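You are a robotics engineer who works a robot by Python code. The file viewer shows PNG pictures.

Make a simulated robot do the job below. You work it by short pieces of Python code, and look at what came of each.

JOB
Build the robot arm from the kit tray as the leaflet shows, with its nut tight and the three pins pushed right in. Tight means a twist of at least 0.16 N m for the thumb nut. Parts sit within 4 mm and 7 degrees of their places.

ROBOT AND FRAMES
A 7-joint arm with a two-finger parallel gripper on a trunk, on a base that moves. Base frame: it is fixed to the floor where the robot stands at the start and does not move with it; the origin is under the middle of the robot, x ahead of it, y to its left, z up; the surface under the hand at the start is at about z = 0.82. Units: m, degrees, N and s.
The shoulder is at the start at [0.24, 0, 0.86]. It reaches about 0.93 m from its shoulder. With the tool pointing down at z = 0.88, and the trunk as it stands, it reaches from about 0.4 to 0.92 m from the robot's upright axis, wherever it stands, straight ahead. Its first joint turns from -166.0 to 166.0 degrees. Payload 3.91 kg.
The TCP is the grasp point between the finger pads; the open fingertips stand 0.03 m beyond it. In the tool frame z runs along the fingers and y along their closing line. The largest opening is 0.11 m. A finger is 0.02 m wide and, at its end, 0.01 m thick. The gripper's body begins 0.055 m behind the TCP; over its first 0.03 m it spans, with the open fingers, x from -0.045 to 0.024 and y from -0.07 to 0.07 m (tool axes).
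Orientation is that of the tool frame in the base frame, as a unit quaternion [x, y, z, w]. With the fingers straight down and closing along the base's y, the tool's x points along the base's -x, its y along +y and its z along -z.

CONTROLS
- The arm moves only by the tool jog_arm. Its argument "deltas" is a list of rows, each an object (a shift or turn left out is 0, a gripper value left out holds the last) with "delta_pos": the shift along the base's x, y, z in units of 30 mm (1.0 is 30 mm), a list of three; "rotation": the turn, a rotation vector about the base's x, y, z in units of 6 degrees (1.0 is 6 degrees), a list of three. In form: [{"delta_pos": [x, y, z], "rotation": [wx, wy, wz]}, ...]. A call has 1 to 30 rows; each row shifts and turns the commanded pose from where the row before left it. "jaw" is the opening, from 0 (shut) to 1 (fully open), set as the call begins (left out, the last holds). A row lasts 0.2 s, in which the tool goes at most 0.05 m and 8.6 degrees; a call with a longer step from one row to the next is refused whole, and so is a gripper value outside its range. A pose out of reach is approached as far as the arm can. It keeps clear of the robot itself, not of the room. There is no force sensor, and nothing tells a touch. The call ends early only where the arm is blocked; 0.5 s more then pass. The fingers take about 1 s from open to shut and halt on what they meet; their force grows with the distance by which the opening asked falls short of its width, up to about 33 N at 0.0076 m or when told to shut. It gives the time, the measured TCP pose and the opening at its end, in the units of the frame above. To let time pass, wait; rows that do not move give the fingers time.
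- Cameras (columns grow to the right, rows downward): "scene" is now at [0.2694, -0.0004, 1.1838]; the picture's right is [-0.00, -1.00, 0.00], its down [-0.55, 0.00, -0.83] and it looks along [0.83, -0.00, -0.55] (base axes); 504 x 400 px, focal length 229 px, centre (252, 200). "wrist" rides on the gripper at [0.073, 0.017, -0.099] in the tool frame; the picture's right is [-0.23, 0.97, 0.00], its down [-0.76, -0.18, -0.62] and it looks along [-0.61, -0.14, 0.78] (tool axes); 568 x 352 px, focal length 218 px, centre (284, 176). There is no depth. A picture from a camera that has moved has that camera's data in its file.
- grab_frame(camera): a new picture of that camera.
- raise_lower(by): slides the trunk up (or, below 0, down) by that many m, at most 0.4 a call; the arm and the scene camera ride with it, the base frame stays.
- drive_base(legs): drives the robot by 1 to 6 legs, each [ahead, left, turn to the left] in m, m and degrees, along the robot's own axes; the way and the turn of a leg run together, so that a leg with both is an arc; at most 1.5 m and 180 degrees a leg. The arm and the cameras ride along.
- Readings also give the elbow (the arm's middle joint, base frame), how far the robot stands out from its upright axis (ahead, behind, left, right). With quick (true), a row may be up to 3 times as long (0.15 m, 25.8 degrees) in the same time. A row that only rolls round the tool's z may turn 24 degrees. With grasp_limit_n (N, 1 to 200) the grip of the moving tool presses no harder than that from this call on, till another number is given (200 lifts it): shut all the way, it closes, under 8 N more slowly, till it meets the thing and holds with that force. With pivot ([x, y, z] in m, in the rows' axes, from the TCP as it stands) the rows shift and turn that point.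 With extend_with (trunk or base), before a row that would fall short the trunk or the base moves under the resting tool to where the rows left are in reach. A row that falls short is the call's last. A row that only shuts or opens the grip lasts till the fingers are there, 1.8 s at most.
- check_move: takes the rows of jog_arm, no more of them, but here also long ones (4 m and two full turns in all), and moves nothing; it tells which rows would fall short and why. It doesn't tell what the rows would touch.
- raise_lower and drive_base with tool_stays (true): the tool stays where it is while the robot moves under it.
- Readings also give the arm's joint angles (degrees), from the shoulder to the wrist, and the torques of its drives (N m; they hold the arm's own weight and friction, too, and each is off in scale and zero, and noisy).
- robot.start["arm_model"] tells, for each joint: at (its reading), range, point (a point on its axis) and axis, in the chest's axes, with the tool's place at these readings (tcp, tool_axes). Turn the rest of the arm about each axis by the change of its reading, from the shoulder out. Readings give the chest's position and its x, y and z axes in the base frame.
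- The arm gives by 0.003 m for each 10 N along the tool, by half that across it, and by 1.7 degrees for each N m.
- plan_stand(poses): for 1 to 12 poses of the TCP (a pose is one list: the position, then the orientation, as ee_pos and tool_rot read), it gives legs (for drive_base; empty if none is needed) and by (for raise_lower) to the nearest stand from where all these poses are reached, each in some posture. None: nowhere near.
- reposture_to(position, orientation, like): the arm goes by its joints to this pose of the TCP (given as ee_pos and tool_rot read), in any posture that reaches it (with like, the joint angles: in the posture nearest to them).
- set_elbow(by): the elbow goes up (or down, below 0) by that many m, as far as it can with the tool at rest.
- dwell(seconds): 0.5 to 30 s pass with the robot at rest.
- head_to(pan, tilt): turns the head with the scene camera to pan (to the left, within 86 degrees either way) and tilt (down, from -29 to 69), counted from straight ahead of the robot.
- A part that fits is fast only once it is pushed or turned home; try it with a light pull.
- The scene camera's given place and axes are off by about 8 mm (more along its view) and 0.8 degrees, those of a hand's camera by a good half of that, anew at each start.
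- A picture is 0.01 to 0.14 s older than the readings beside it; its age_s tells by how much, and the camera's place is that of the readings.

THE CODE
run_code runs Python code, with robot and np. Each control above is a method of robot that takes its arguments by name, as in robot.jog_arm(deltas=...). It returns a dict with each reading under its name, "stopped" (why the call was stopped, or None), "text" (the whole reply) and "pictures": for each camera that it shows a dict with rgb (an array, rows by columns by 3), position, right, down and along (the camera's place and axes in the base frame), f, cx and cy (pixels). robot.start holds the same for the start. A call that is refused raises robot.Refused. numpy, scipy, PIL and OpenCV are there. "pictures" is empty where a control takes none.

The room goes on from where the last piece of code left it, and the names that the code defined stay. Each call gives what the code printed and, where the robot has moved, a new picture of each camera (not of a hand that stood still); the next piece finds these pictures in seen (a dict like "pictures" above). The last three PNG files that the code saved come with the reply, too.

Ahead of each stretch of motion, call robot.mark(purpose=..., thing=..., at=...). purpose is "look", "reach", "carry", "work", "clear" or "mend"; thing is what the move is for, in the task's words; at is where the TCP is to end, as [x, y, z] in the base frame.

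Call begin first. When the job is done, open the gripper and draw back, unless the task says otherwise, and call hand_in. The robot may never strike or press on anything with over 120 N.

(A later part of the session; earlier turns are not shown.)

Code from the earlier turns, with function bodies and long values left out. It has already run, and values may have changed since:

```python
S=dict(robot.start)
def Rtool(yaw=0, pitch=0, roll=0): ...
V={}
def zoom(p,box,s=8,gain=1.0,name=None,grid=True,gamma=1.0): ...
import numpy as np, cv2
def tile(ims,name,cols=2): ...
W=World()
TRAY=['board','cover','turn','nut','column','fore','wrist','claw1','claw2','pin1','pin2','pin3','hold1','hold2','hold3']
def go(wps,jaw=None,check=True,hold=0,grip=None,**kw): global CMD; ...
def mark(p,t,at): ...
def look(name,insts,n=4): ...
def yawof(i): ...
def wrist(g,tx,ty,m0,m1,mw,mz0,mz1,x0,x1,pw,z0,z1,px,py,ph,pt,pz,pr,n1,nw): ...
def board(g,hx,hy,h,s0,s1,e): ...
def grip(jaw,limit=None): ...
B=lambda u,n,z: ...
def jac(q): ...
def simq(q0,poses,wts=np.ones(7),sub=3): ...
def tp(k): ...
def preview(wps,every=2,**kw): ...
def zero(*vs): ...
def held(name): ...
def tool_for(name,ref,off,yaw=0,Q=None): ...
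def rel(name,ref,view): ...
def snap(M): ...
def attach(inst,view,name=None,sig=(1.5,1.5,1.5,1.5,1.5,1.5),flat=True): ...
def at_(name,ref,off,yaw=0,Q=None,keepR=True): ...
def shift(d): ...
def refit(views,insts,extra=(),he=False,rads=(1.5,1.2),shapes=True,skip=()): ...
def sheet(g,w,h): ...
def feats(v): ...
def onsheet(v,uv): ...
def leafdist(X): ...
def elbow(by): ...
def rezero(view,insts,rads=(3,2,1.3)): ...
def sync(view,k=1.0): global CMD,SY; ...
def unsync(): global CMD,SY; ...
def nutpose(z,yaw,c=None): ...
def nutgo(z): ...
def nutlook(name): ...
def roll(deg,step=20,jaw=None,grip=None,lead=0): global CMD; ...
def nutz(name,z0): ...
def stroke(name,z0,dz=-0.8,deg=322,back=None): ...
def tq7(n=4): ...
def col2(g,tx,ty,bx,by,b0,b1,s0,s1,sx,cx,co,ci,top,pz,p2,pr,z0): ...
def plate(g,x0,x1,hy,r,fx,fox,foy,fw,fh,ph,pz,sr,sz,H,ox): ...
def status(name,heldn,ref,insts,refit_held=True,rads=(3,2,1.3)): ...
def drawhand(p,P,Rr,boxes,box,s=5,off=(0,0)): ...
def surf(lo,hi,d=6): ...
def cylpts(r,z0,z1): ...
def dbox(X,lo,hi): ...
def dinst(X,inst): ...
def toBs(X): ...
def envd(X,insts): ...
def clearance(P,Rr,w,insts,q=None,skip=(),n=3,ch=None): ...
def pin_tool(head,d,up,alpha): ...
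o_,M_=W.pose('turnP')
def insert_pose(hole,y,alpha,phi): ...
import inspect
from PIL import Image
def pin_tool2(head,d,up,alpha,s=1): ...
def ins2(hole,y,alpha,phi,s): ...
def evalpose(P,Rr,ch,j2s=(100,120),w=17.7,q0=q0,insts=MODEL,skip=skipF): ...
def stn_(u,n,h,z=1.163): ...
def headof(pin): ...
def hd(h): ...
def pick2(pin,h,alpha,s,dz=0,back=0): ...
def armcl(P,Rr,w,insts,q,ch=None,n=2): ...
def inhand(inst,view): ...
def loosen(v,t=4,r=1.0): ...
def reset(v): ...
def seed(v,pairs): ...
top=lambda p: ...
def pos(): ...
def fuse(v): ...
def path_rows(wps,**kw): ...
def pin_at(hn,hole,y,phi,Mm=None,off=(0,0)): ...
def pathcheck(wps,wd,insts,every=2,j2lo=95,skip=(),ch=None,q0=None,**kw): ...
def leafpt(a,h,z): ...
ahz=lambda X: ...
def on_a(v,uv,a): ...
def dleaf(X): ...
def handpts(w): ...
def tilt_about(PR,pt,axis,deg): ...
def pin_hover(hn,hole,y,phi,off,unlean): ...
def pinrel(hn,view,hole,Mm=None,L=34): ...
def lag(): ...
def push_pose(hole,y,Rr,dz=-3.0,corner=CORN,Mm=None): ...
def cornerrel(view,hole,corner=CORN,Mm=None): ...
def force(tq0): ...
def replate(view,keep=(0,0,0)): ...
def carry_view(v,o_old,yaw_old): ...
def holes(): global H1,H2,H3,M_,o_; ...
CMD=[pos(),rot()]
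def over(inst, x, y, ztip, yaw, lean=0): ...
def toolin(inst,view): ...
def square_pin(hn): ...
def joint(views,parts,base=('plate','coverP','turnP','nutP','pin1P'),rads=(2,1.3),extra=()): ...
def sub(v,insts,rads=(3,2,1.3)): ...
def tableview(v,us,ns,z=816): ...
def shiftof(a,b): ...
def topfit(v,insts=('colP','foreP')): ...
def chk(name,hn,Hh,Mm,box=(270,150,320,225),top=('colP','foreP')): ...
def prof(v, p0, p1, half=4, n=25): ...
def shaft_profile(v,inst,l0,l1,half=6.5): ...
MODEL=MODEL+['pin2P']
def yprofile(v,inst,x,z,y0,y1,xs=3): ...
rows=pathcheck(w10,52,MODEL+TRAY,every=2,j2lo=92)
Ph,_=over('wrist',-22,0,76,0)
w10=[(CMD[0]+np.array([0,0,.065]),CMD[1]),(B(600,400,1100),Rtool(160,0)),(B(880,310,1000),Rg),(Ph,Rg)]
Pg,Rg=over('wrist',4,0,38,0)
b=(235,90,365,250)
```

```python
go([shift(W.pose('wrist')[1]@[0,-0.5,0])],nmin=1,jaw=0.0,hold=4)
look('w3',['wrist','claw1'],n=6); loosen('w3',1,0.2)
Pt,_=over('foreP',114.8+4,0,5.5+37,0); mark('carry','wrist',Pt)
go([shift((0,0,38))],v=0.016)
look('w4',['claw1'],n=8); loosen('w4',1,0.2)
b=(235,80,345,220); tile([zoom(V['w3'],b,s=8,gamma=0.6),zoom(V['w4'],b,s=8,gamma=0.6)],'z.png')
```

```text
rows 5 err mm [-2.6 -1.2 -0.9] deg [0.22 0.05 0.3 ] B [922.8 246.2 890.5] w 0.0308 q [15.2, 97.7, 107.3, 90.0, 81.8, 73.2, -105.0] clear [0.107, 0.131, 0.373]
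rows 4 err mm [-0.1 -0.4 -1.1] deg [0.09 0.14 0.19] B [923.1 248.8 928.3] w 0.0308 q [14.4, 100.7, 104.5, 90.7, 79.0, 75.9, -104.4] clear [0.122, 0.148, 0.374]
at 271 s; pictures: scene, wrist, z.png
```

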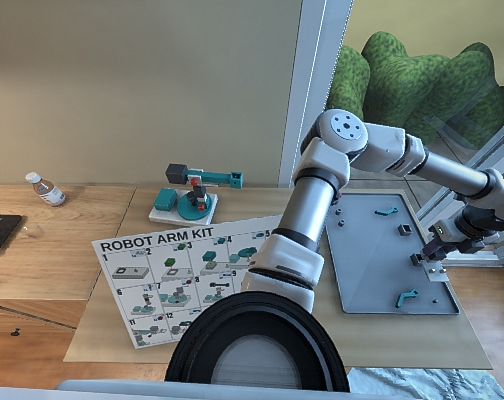

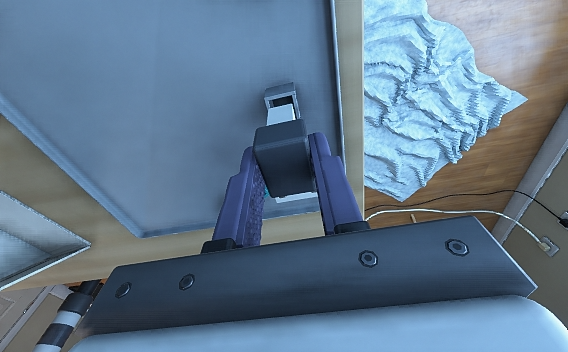

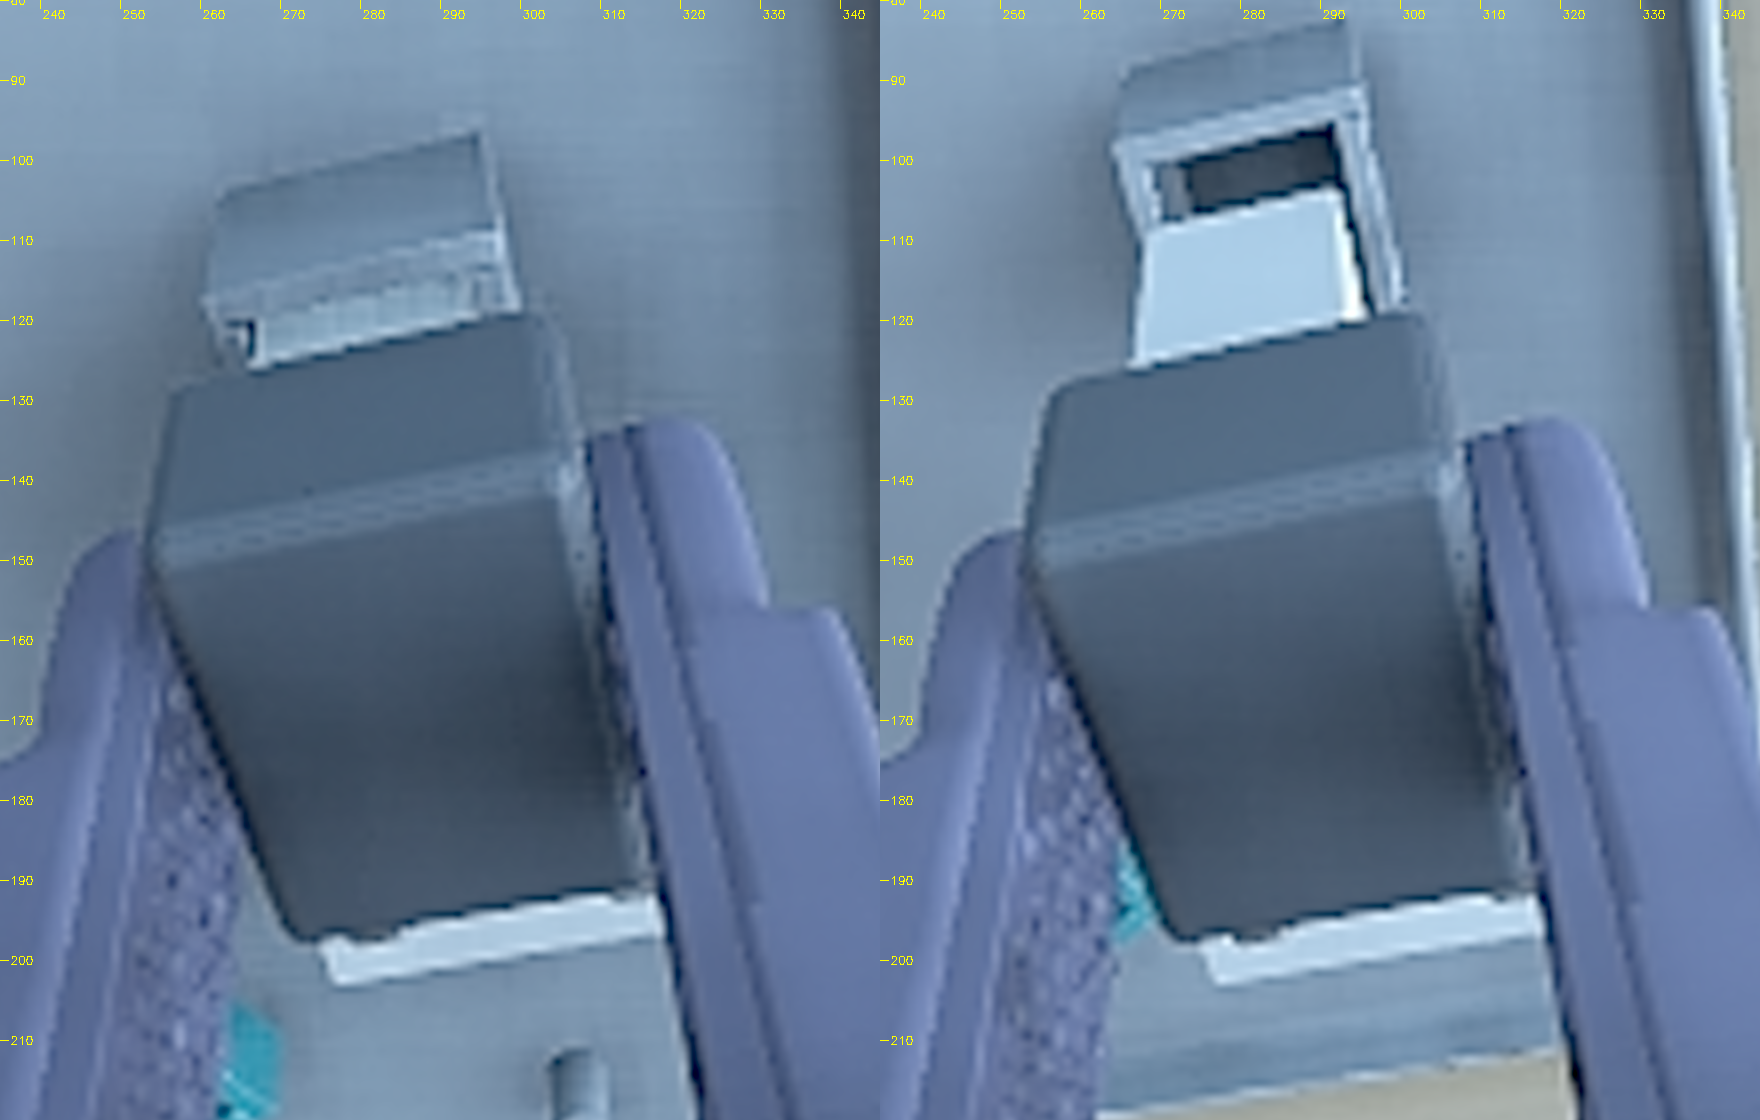

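```python
def wr2(g,t0,ty,m0,m1,mw,mz0,mz1,c,x0,x1,pw,z0,z1,px,py,ph,pt,n1,nw):
    g.box(t0,t0+23.6,-ty,ty,0,mz0,top=False)
    g.rect(m0+c,m1-c,-mw+c,mw-c,mz1)
    for x in (m0,m1): g.poly([(x,-mw+c,mz0+c),(x,mw-c,mz0+c),(x,mw-c,mz1-c),(x,-mw+c,mz1-c)])
    for y in (-mw,mw): g.poly([(m0+c,y,mz0+c),(m1-c,y,mz0+c),(m1-c,y,mz1-c),(m0+c,y,mz1-c)])
    g.boxes+= [((m0,-mw+c,mz0+c),(m1,mw-c,mz1-c),None),((m0+c,-mw,mz0+c),(m1-c,mw,mz1-c),None),((m0+c,-mw+c,mz0),(m1-c,mw-c,mz1),None)]
    g.box(x0,x1,-pw,pw,z0,z1); g.box(x0,n1,-nw,nw,z1,mz0,top=False)
    for sg in (1,-1): g.box(px-ph,px+ph,sg*py-ph,sg*py+ph,z1,pt)
def sock(g,ox,oy,ix,iy,h):
    g.box(-ox,ox,-oy,oy,0,h,solid=False); g.rect(-ix,ix,-iy,iy,h)
    g.boxes+=[((-ox,-oy,0),(-ix,oy,h),None),((ix,-oy,0),(ox,oy,h),None),((-ox,-oy,0),(ox,-iy,h),None),((-ox,iy,0),(ox,oy,h),None)]
W.shape('wr2',wr2,t0=(-10.5,2),ty=(8.8,0.2),m0=(-14.6,1.5),m1=(27.5,1.5),mw=(15.3,0.2),mz0=(32,1.5),mz1=(58.5,1.5),c=(1.8,0.5),x0=(18,1.5),x1=(74.4,1),pw=(24.8,1),z0=(9.9,1),z1=(15.6,1),px=(50.6,0.05),py=(14.1,.5),ph=(3.8,.3),pt=(29.9,1),n1=(25.1,1),nw=(11.3,1))
W.shape('sock',sock,ox=(15.3,.6),oy=(12.2,.6),ix=(12.3,.4),iy=(9.3,.4),h=(21,3))
ow,Mw=W.pose('wrist'); yw=W.p['wrist:yaw']
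W.place('wrist2','wr2',[ow[0],ow[1],820.2],yw,sig=(2,2,0.3,0.3,0.5,1)); W.place('whold','sock',list((ow+Mw@[1.3,0,0])[:2])+[820.2],yw,sig=(3,1,0.2,.001,.001,.5))
for k in ('z0','z1','pt','mz0','mz1'): W.p['wr2.'+k]-=0.9
VW=['W5','W6','W7','B1','B3','w1','w2','w3']
for v in VW: W.views[v]['insts']=[i for i in W.views[v]['insts'] if i!='wrist']+['wrist2','whold']
W.views['w4']['insts']+=['whold']
for k in 'xyzabc': W.p['w3@'+k]=W.p['w2@'+k]
prs=[(v,i) for v in VW for i in ('wrist2','whold')]+[(v,'claw1') for v in ('w1','w2')]
W.fit(prs,['wr2.','sock.','wrist2:','whold:','w1@','w2@','w3@'],rads=(2.5,1.8,1.3),verbose=False)
for k in ('wr2.','sock.','wrist2:','whold:','w1@','w2@','w3@'): W.show(k)
print(rel('whold','wrist2','w3'))
attach('wrist2','w3',name='wristH',flat=False,sig=(.5,.3,.5,.2,.5,.2)); W.views['w4']['insts']+=['wristH']; print(held('wristH'))
rezero('w4',['whold'])
b=(240,80,335,210); tile([W.draw('w2',box=b,gamma=0.6),W.draw('w4',box=b,gamma=0.6),W.draw('B3',box=(0,180,130,310),gamma=0.6)],'z.png',cols=3)
```

```text
wr2. t0=-11.50(0.50) ty=8.96(0.14) m0=-14.98(0.15) m1=26.72(0.12) mw=15.67(0.05) mz0=31.79(0.28) mz1=57.64(0.27) c=1.92(0.05) x0=17.93(0.16) x1=74.60(0.11) pw=24.88(0.06) z0=9.85(0.28) z1=15.42(0.27) px=50.60(0.05) py=14.11(0.08) ph=3.78(0.05) pt=29.79(0.29) n1=25.53(0.16) nw=11.61(0.15)
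sock. ox=15.95(0.24) oy=12.37(0.08) ix=12.64(0.25) iy=9.41(0.14) h=22.95(0.19)
wrist2: x=1096.30(0.10) y=-728.17(0.10) z=820.13(0.26) rx=-0.01(0.10) ry=1.18(0.10) yaw=205.39(0.08)
whold: x=1096.72(0.24) y=-728.08(0.13) z=819.99(0.16) yaw=205.43(0.31)
w1@ x=0.97(0.29) y=1.12(0.21) z=-0.40(0.37) a=0.06(0.13) b=0.30(0.10) c=0.12(0.10)
w2@ x=0.86(0.21) y=0.80(0.11) z=-0.85(0.23) a=-0.05(0.11) b=0.27(0.08) c=-0.06(0.08)
w3@ x=0.86(0.23) y=0.72(0.11) z=-0.76(0.25) a=-0.12(0.14) b=0.22(0.12) c=-0.04(0.15)
(array([-0.41,  0.1 , -0.14]), array([ 0.01, -1.18,  0.04]))
(array([ 5.8779,  0.0445, 70.3209]), array([[-0.9997, -0.    , -0.0245],
       [ 0.0001,  1.    , -0.0045],
       [ 0.0245, -0.0045, -0.9997]]))
w4@ x=-0.00(0.40) y=0.09(0.32) z=0.26(0.83) a=0.02(0.18) b=0.04(0.18) c=0.06(0.19)
at 271 s; pictures: none, as the robot has not moved
```

View /workdir/runs/start0/z.png

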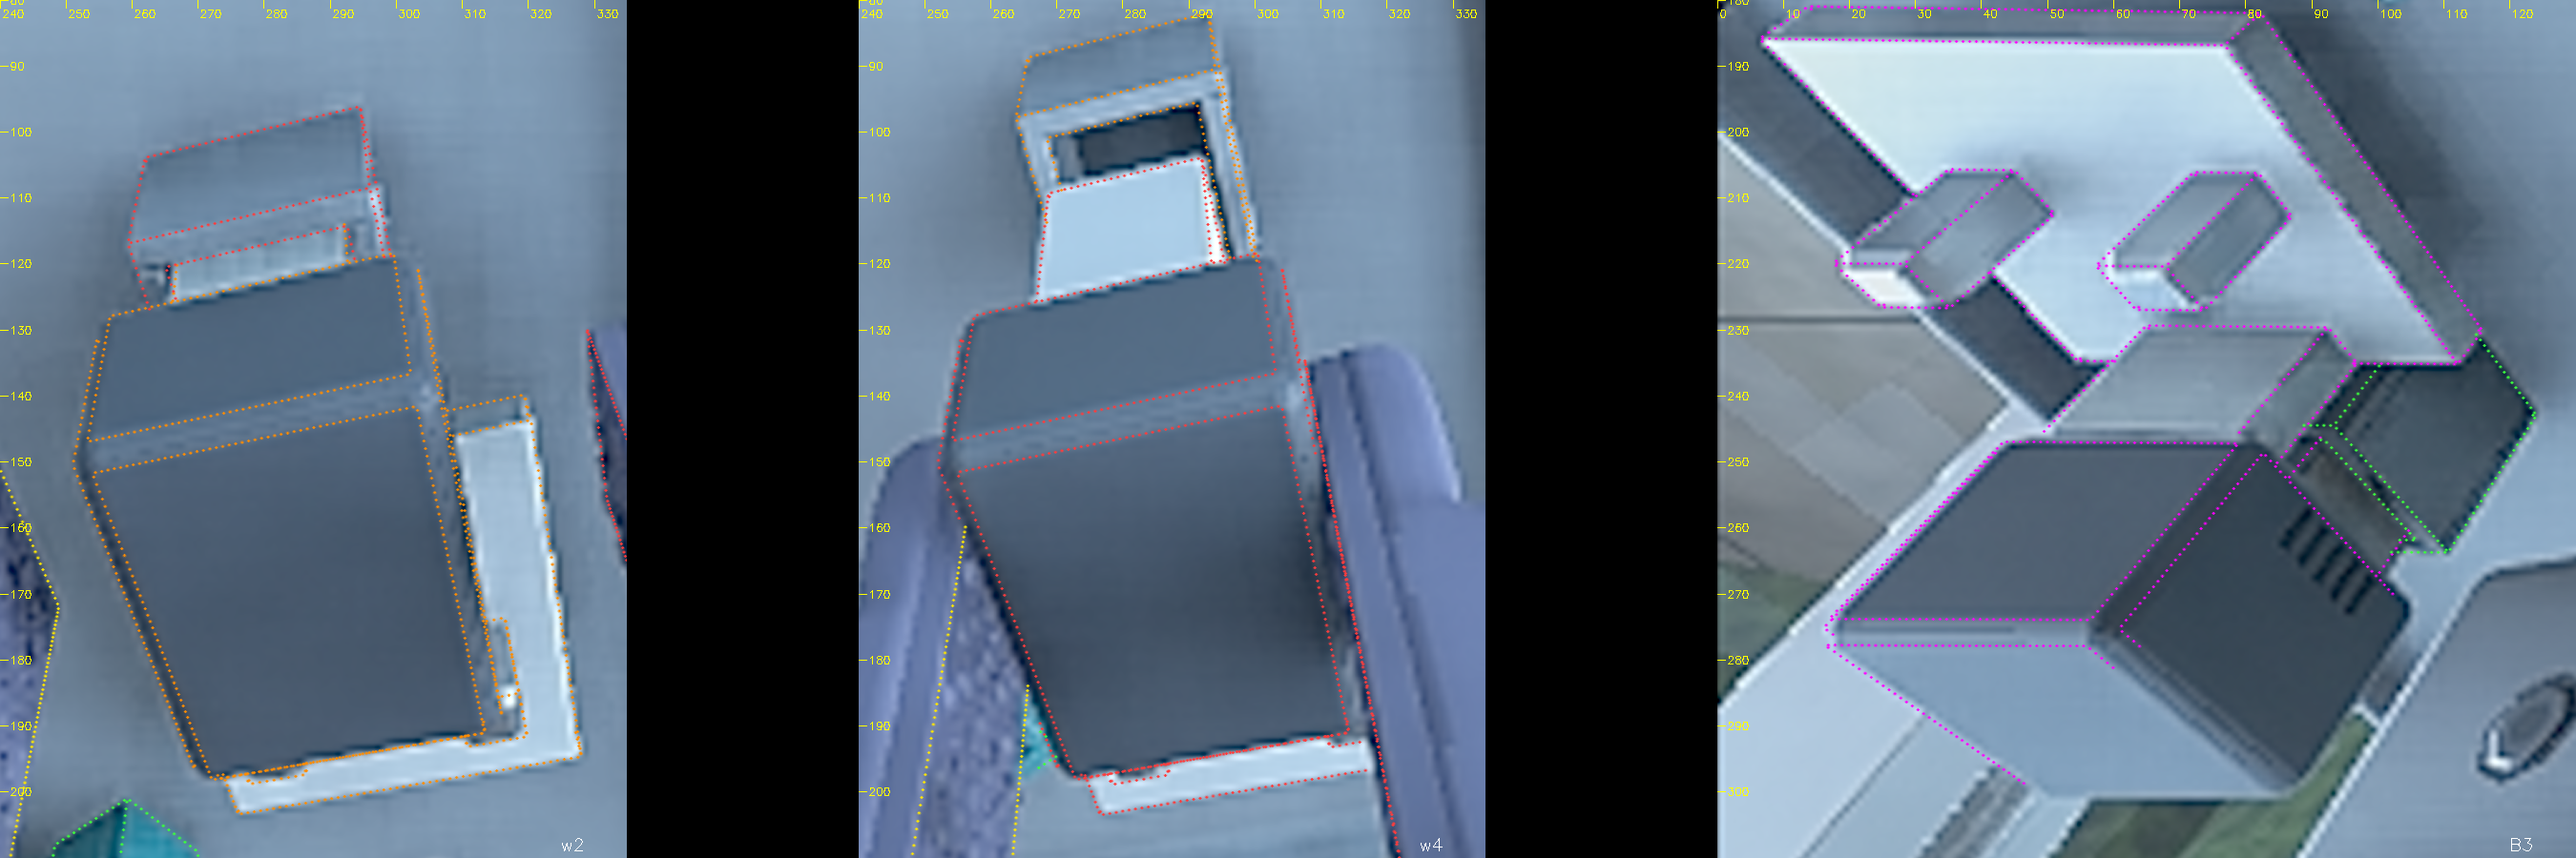

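```python
W.fit([('w4','wristH')],['wr2.t0','wr2.ty'],rads=(1.5,1.2),verbose=False); print(W.p['wr2.t0'],W.p['wr2.ty'])
TRAY.remove('wrist'); TRAY.append('whold'); unsync()
TX=W.p['wr2.t0']+11.8
Ph,Rh=tool_for('wristH','foreP',(114.8-TX,0,35.2+12))
w11=[(CMD[0]+np.array([0,0,.06]),CMD[1]),(B(770,375,1095),Rtool(240,0)),(np.r_[Ph[:2],1.125]+0.04*M_[:,0],Rh),(Ph,Rh)]
rows=pathcheck(w11,31,MODEL+TRAY,every=3,j2lo=92); print(len(rows))
go(w11)
look('w5',MODEL+['wristH'],n=8); loosen('w5',2,0.3); rezero('w5',MODEL,rads=(3,2,1.3))
print(rel('wristH','foreP','w5'))
Image.fromarray(W.draw('w5',box=(180,0,400,230),gamma=0.7,size=1200)).save('z.png')
```

```text
-11.965766363247157 8.942604609126768
0 [921, 249, 951] [14, 102, 103, 91, 78, 77, -104] 86 | low [12, 92, 92, 91, 88, 88, -105] 0.0 [(40, 'upper', 'leaf'), (64, 'forearm', 'leaf')]
3 [864, 297, 1029] [3, 110, 97, 95, 71, 82, -110] 113 | low [3, 92, 81, 95, 87, 99, -113] 0.0 [(44, 'upper', 'leaf'), (79, 'forearm', 'leaf')]
6 [778, 362, 1084] [-11, 115, 93, 96, 65, 85, -117] 131 | low [-9, 92, 73, 96, 86, 107, -123] 0.0 [(47, 'upper', 'leaf'), (77, 'cam', 'wall')]
9 [663, 385, 1104] [-30, 119, 89, 105, 62, 84, -126] 111 | low [-25, 92, 69, 105, 82, 109, -134] 0.0 [(48, 'upper', 'leaf'), (67, 'cam', 'wall')]
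12 [541, 397, 1115] [-50, 120, 85, 111, 60, 83, -130] 99 | low [-43, 92, 67, 110, 79, 110, -140] 0.0 [(51, 'upper', 'leaf'), (76, 'cam', 'wall')]
15 [422, 409, 1116] [-66, 119, 85, 110, 60, 84, -130] 88 | low [-59, 92, 67, 110, 79, 110, -140] 0.0 [(55, 'upper', 'leaf'), (58, 'forearm', 'leaf')]
17 [392, 411, 1096] [-68, 117, 87, 111, 62, 83, -127] 85 | low [-63, 92, 70, 110, 80, 107, -135] 0.0 [(48, 'fing', 'foreP'), (55, 'forearm', 'leaf')]
18
rows 18 err mm [-0.6 -1.8  0.9] deg [0.11 0.01 0.31] B [ 393.7  410.  1096.5] w 0.0308 q [-67.3, 107.9, 80.7, 110.7, 69.2, 91.2, -131.6] clear [0.186, 0.195, 0.211]
w5@ x=0.81(0.28) y=1.21(0.51) z=1.25(0.59) a=0.12(0.26) b=-0.14(0.17) c=0.19(0.08)
(array([115.63,   0.49,  49.74]), array([0.21, 0.24, 0.48]))
at 275 s; pictures: scene, wrist, z.png
```

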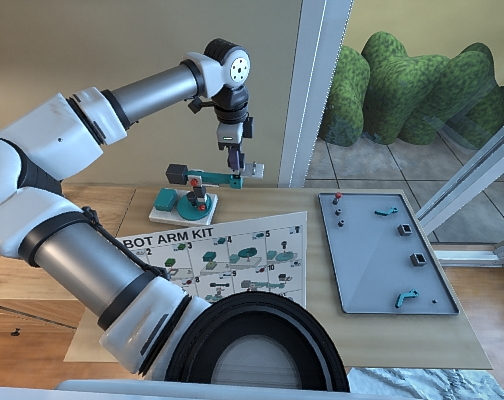

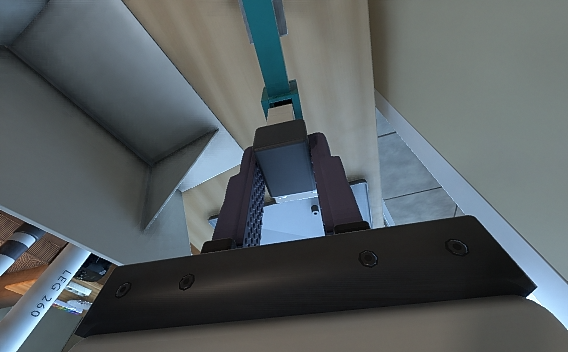

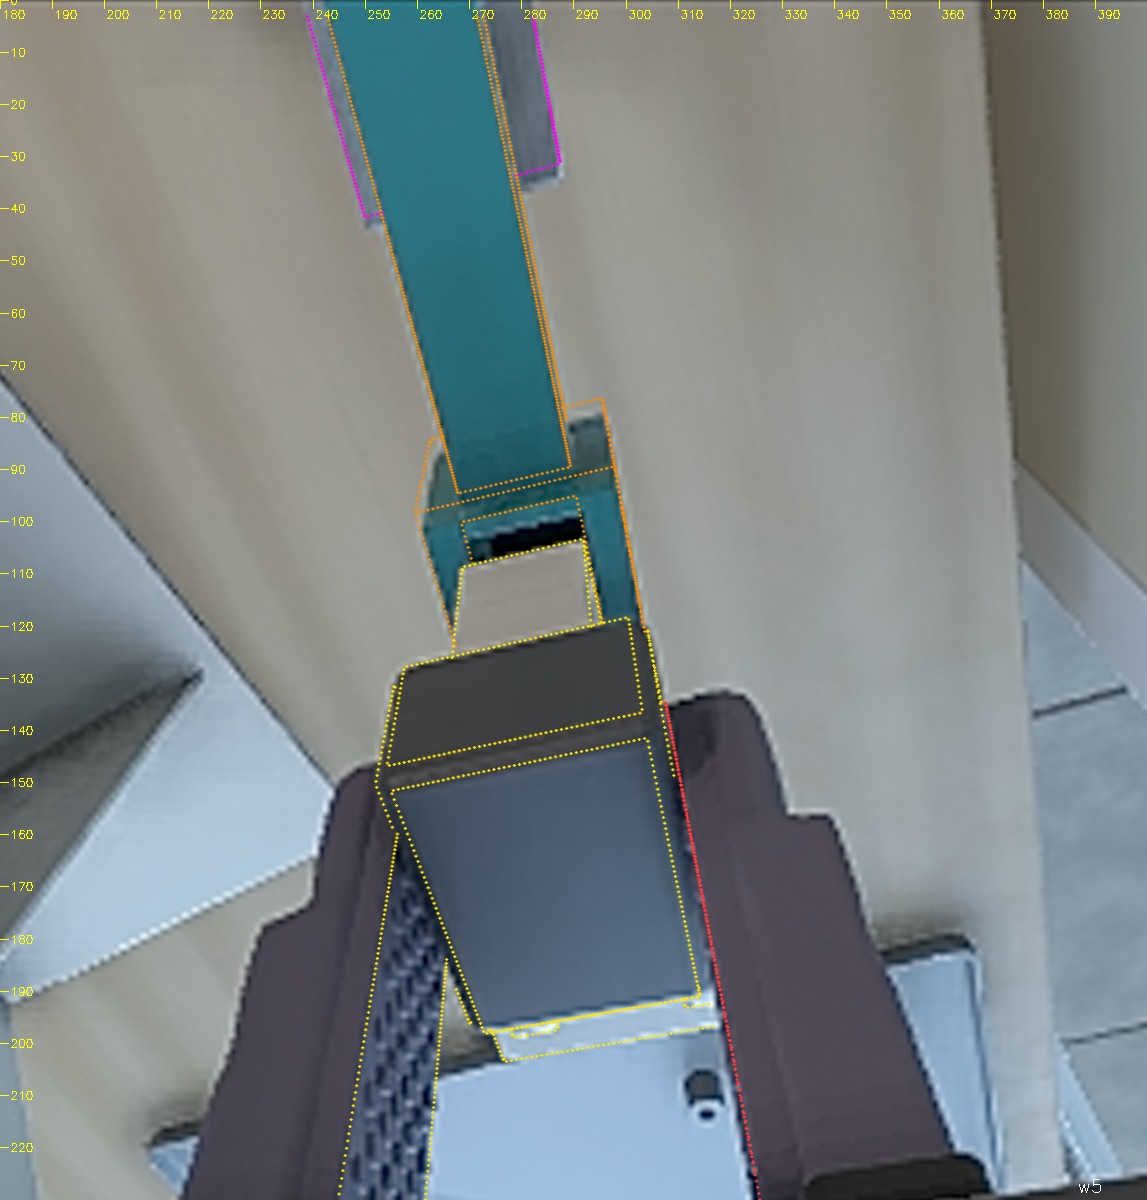

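```python
def nudge(v,d):
    for k,a in zip('xyz',d): W.p[v+'@'+k]+=a
nudge('w5',-2.8*M_[:,0]); loosen('w5',3,0.3); rezero('w5',['colP','foreP'],rads=(2,1.3))
print(rel('wristH','foreP','w5'))
b=(240,20,320,135); tile([W.draw('w5',box=b,gamma=0.7),W.draw('w5',box=b,over=False,gamma=0.7)],'z.png')
```

```text
w5@ x=-0.25(0.28) y=4.10(0.52) z=1.09(0.59) a=0.01(0.26) b=-0.21(0.17) c=0.21(0.08)
(array([112.7 ,   0.46,  49.57]), array([0.24, 0.12, 0.51]))
at 275 s; pictures: z.png
```

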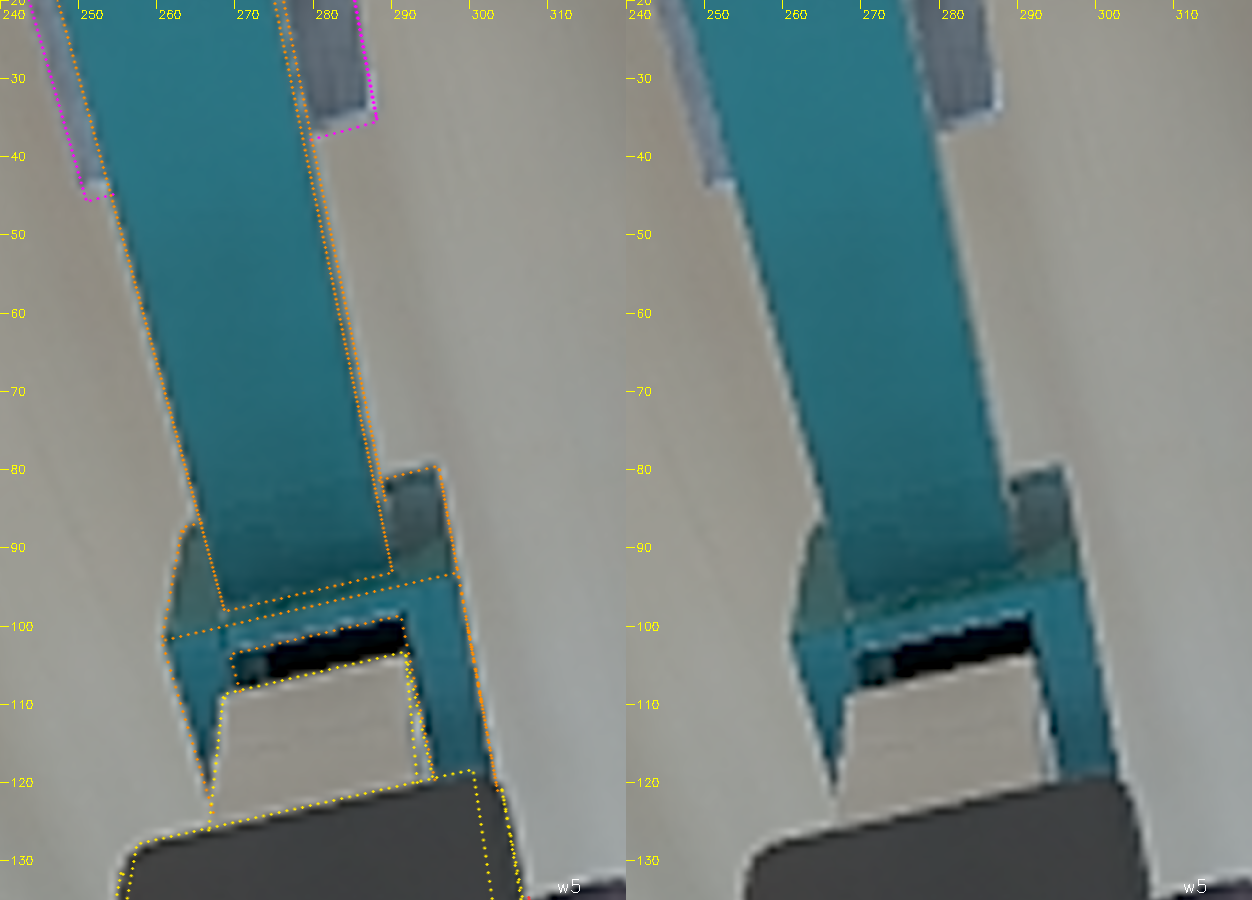

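```python
sync('w5',0.7)
go([tool_for('wristH','foreP',(114.8-TX,0,37.4))],v=0.006)
def carryoff(a,b):
    for k in 'xyzabc': W.p[b+'@'+k]=W.p[a+'@'+k]
look('w6',MODEL+['wristH'],n=8); loosen('w6',3,0.3); carryoff('w5','w6'); rezero('w6',['colP','foreP'],rads=(3,2,1.3))
print(rel('wristH','foreP','w6')); tq0=list(S['joint torques'])
b=(245,70,315,135); tile([W.draw('w6',box=b,gamma=0.7),W.draw('w6',box=b,over=False,gamma=0.7)],'z.png')
```

```text
offset [-0.42  1.37  2.46] [ 0.19 -0.19  0.51]
rows 4 err mm [-0.5 -2.  -1.8] deg [ 0.34  0.13 -0.17] B [ 393.9  410.  1084. ] w 0.0308 q [-67.1, 106.4, 81.4, 111.6, 70.7, 90.9, -131.9] clear [0.179, 0.186, 0.205]
w6@ x=-0.17(0.25) y=4.00(0.51) z=1.46(0.55) a=0.21(0.26) b=-0.38(0.17) c=0.06(0.08)
(array([113.08,   0.14,  37.22]), array([ 0.41,  0.32, -0.1 ]))
at 276 s; pictures: scene, wrist, z.png
```

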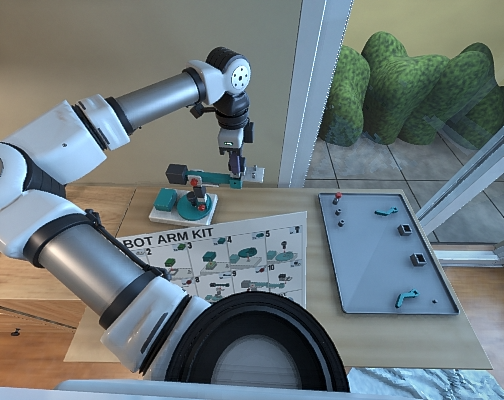

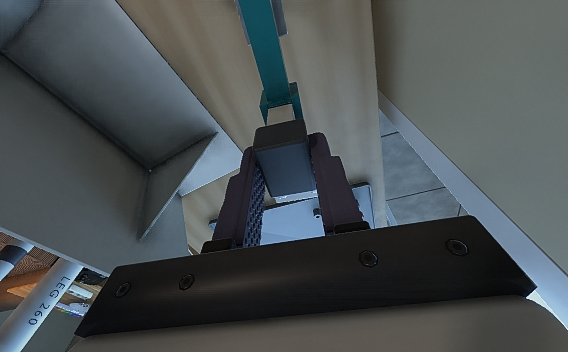

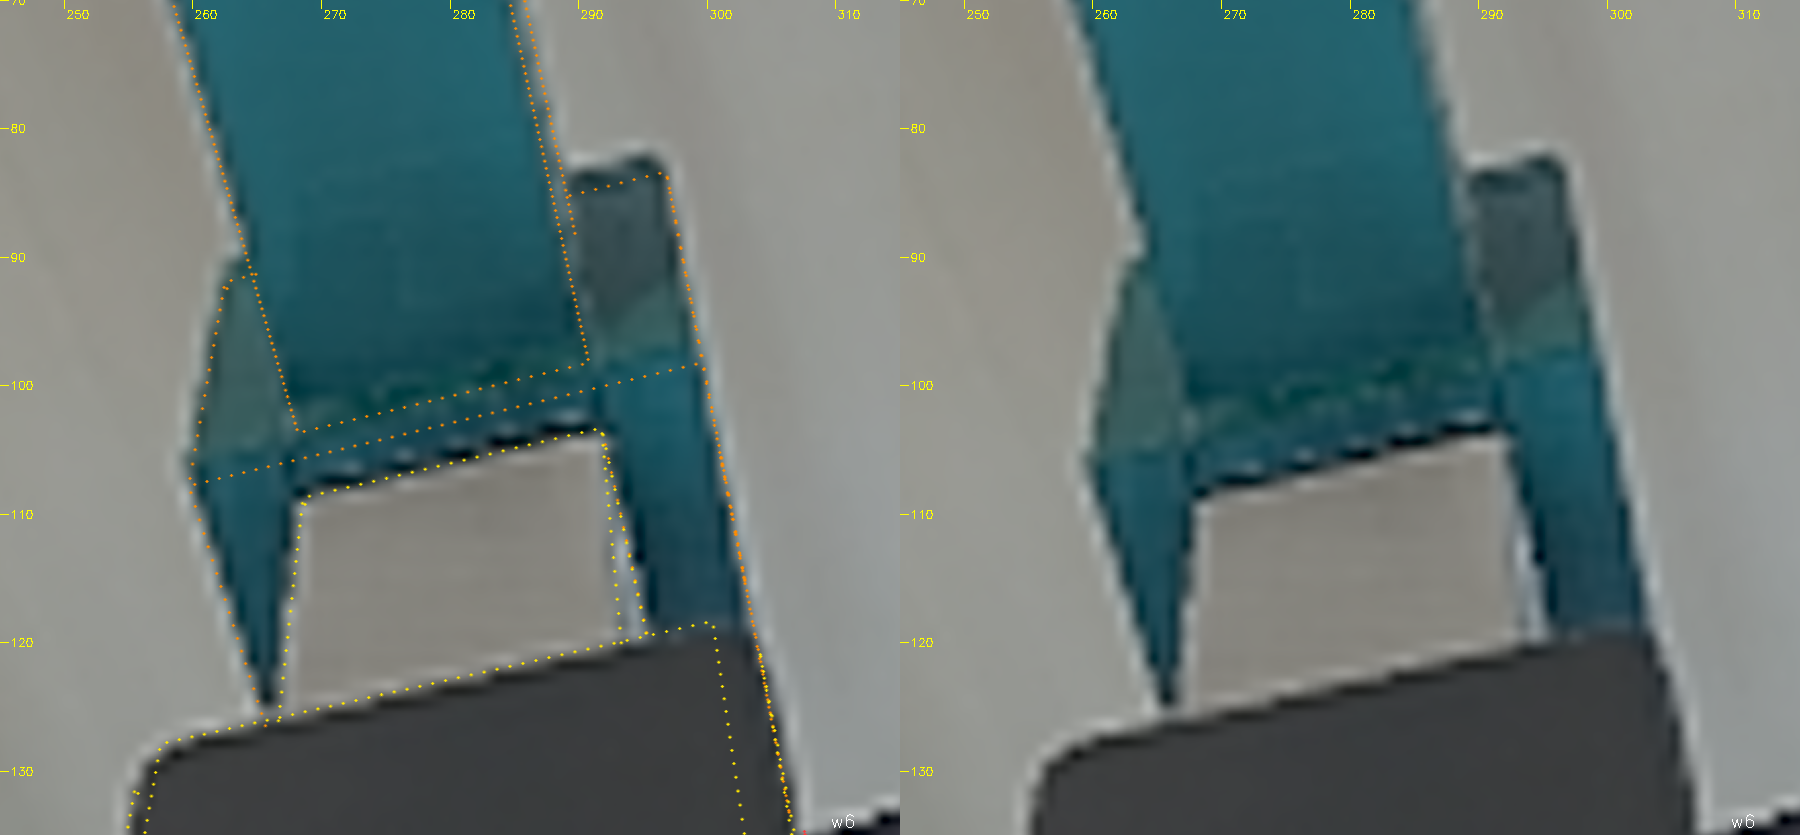

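```python
nudge('w6',1.2*M_[:,0]); rezero('w6',['foreP'],rads=(1.2,1.0)); print(rel('wristH','foreP','w6'))
rezero('w5',['foreP'],rads=(1.2,1.0)); print(rel('wristH','foreP','w5'))
b=(245,70,315,135); tile([W.draw('w6',box=b,gamma=0.7),W.draw('w5',box=b,gamma=0.7)],'z.png')
```

```text
w6@ x=0.39(0.31) y=3.04(0.49) z=1.69(0.70) a=0.11(0.27) b=-0.26(0.21) c=0.05(0.10)
(array([114.24,   0.17,  37.45]), array([ 0.26,  0.27, -0.11]))
w5@ x=-0.18(0.35) y=4.22(0.54) z=1.43(0.79) a=0.07(0.28) b=-0.13(0.21) c=0.18(0.11)
(array([112.51,   0.51,  49.91]), array([0.19, 0.2 , 0.48]))
at 276 s; pictures: z.png
```

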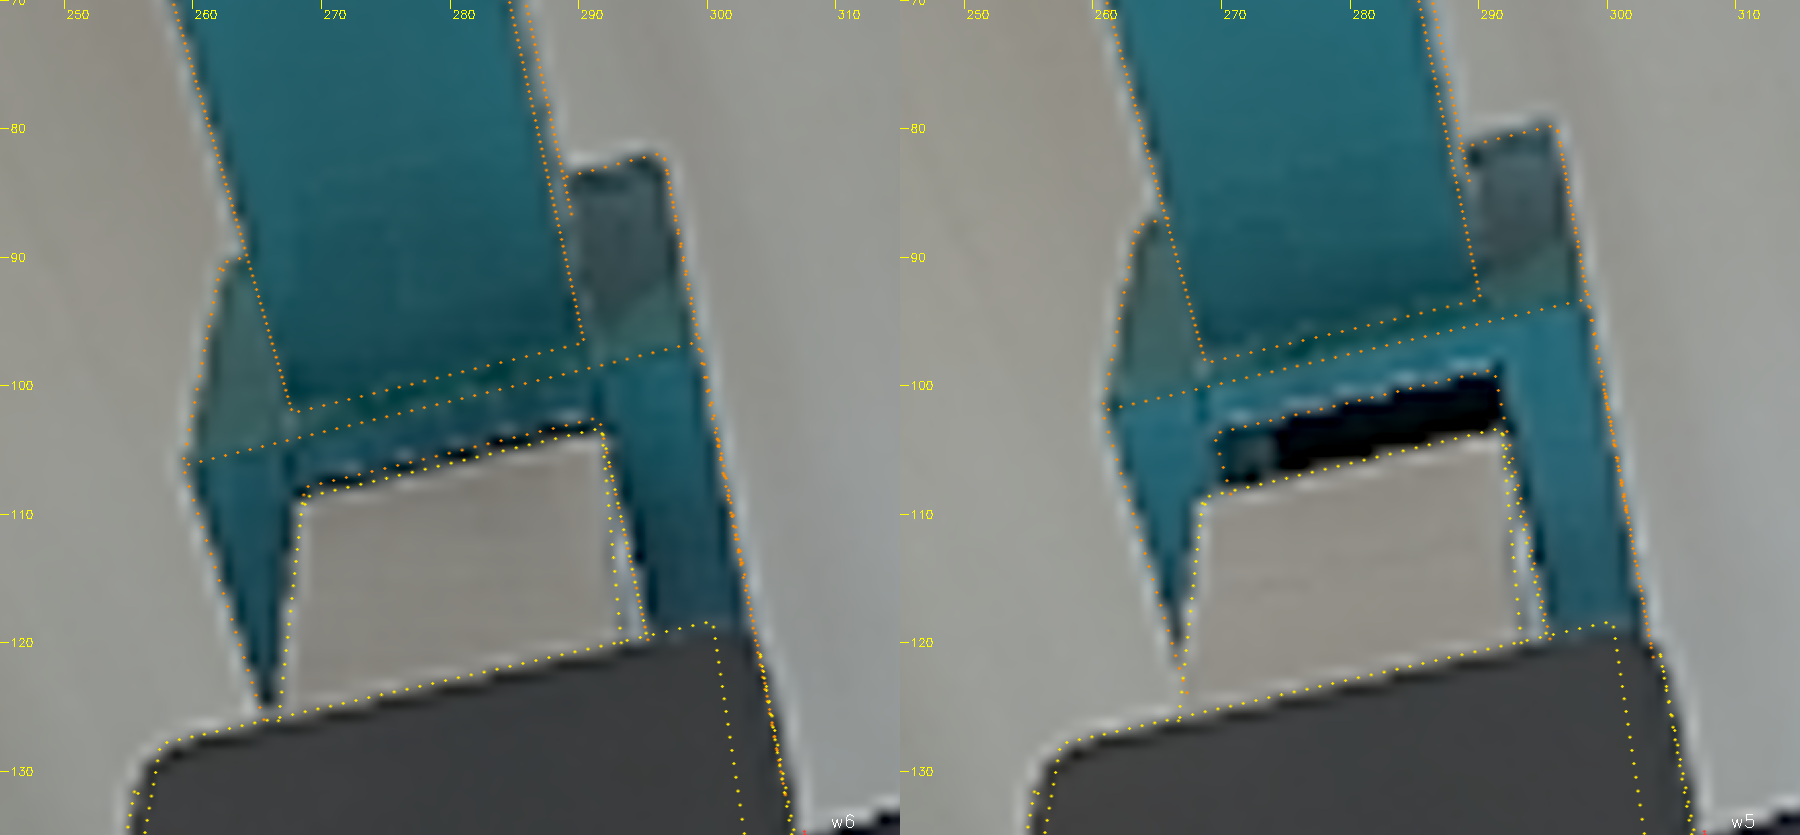

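```python
sync('w6',1.0)
go([tool_for('wristH','foreP',(114.8-TX,0,36.3)),tool_for('wristH','foreP',(114.8-TX,0,31.5))],v=0.003,blend=0.001)
def fitw(name,prev):
    look(name,MODEL+['wristH'],n=6); loosen(name,3,0.3); best=None
    for dx in (-1.2,0,1.2):
        carryoff(prev,name); nudge(name,dx*M_[:,0]); W.fit([(name,'foreP')],[name+'@'],rads=(1.5,1.2,1.0),verbose=False); print('  seed',dx,rel('wristH','foreP',name))
    carryoff(prev,name); rezero(name,['foreP'],rads=(2,1.3,1.0)); t,_=W.tool(name)
    print(rel('wristH','foreP',name),'fit-cmd',np.round(M_.T@(t-CMD[0]*1000),2),force(tq0)[0])
    b=(245,75,315,140); tile([W.draw(name,box=b,gamma=0.7),W.draw(name,box=b,over=False,gamma=0.7)],'z.png')
fitw('w7','w6')
```

```text
offset [-0.54  1.07  1.79] [ 0.34 -0.16 -0.11]
rows 4 err mm [ 0.5 -2.3 -2.4] deg [-0.42  0.24 -0.17] B [ 394.7  410.9 1077.5] w 0.0308 q [-66.9, 105.9, 82.0, 111.5, 70.8, 90.6, -131.8] clear [0.176, 0.182, 0.204]
  seed -1.2 (array([115.27,  -0.28,  25.98]), array([-0.24, -0.38, -0.68]))
  seed 0 (array([117.79,  -0.31,  25.89]), array([-0.27, -0.4 , -0.7 ]))
  seed 1.2 (array([117.85,  -0.32,  25.75]), array([-0.28, -0.41, -0.72]))
w7@ x=-0.50(0.30) y=2.54(0.46) z=1.98(0.69) a=0.11(0.26) b=-0.13(0.22) c=0.03(0.10)
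(array([115.53,  -0.24,  31.35]), array([-0.23, -0.31, -0.13])) fit-cmd [ 0.19  0.04 -0.13] [-0.2 -0.5 -0.2]
at 277 s; pictures: scene, wrist, z.png
```

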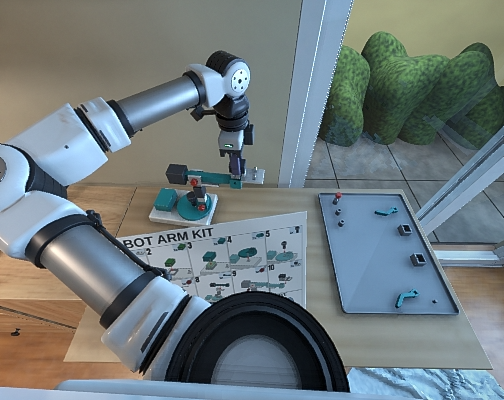

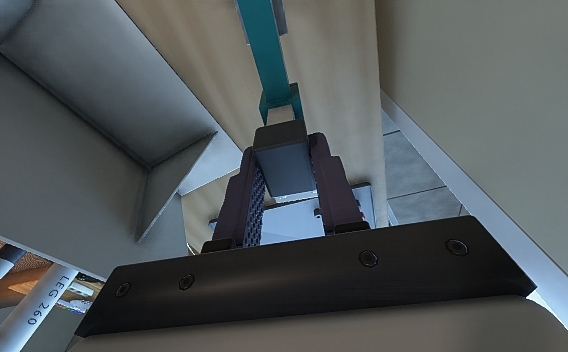

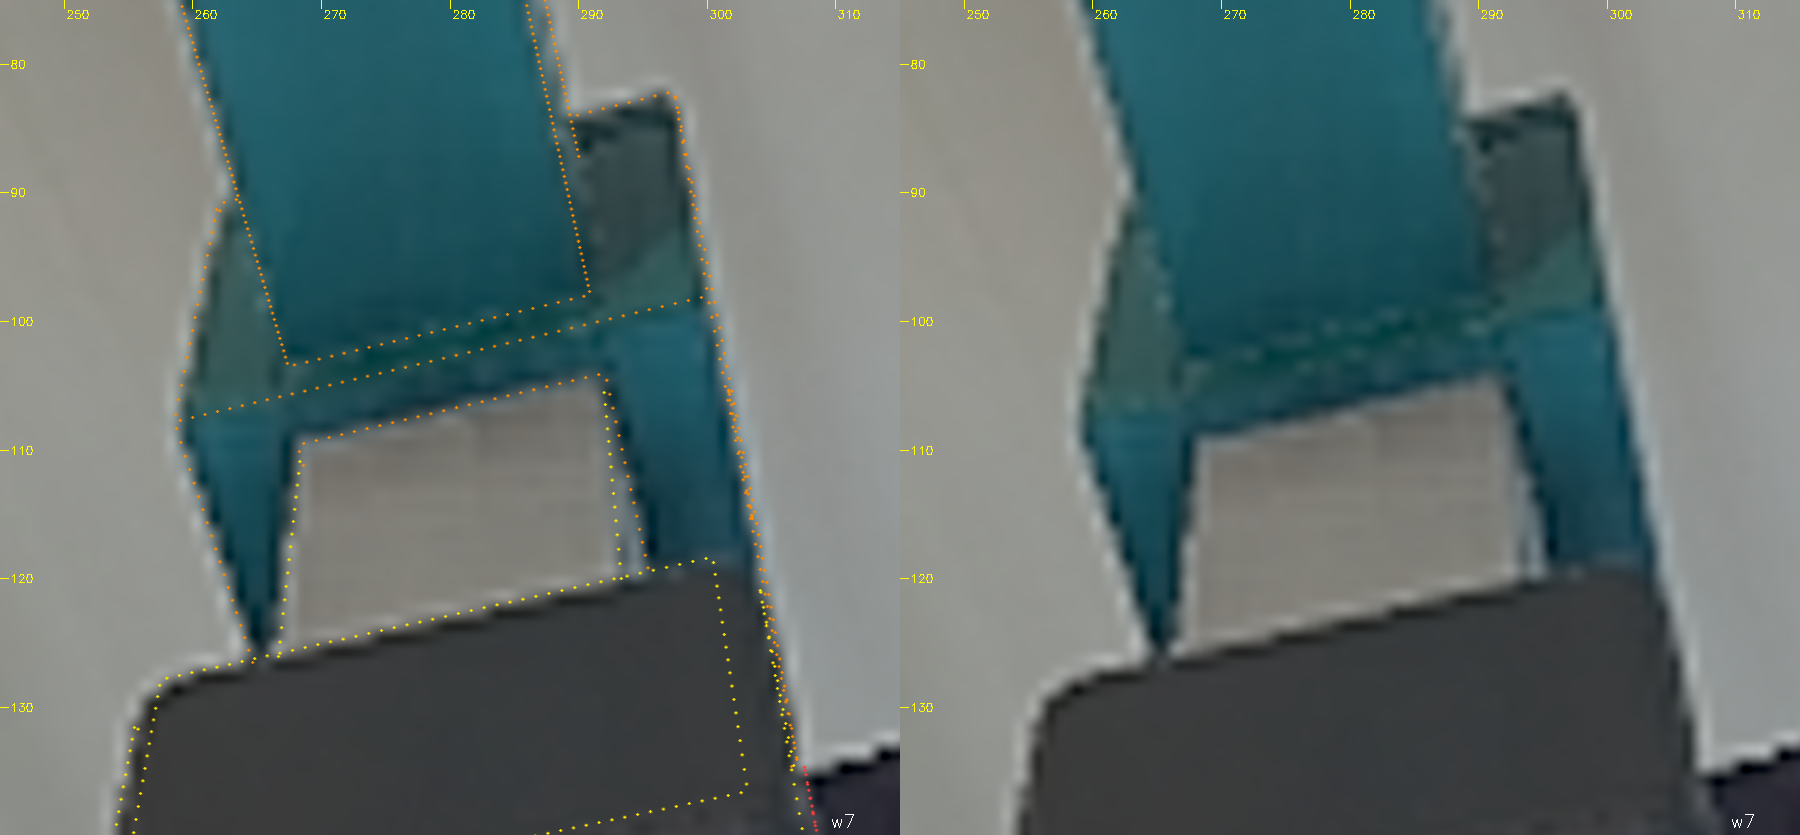

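```python
Mf=W.pose('foreP')[1]
go([shift(Mf@[-0.3,0.1,-11])],v=0.006); F=force(tq0)[0]; print(F)
if F[2]>-4 and (pos()-CMD[0])[2]<0.0005:
    go([shift(Mf@[0,0,-13])],v=0.006); print(force(tq0)[0])
def fitw(name,prev):
    look(name,MODEL+['wristH'],n=6); loosen(name,3,0.3)
    carryoff(prev,name); rezero(name,['foreP'],rads=(2,1.3,1.0)); t,_=W.tool(name)
    print(rel('wristH','foreP',name),'fit-cmd',np.round(M_.T@(t-CMD[0]*1000),2),force(tq0)[0])
    b=(235,20,325,150); tile([W.draw(name,box=b,gamma=0.7),W.draw(name,box=b,over=False,gamma=0.7)],'z.png')
fitw('w8','w7')
```

```text
rows 4 err mm [ 0.1 -2.4 -2.8] deg [-0.42  0.24 -0.17] B [ 394.2  410.6 1066.1] w 0.0308 q [-66.8, 105.2, 83.1, 112.0, 71.8, 89.7, -131.9] clear [0.172, 0.177, 0.2]
[ 0.   0.  -0.2]
rows 4 err mm [ 2.2 -2.6 -2.3] deg [-0.42  0.24 -0.17] B [ 395.3  412.5 1053.6] w 0.0308 q [-66.8, 104.4, 84.5, 112.4, 73.0, 88.7, -132.0] clear [0.167, 0.17, 0.197]
[-0.2 -0.6  1.3]
w8@ x=-1.61(0.27) y=5.46(0.53) z=8.30(0.75) a=0.27(0.28) b=-0.50(0.24) c=0.12(0.10)
(array([112.16,   1.64,  14.24]), array([ 0.09, -0.28, -0.04])) fit-cmd [-2.83  1.43  6.77] [-0.2 -0.6  1.3]
at 280 s; pictures: scene, wrist, z.png
```

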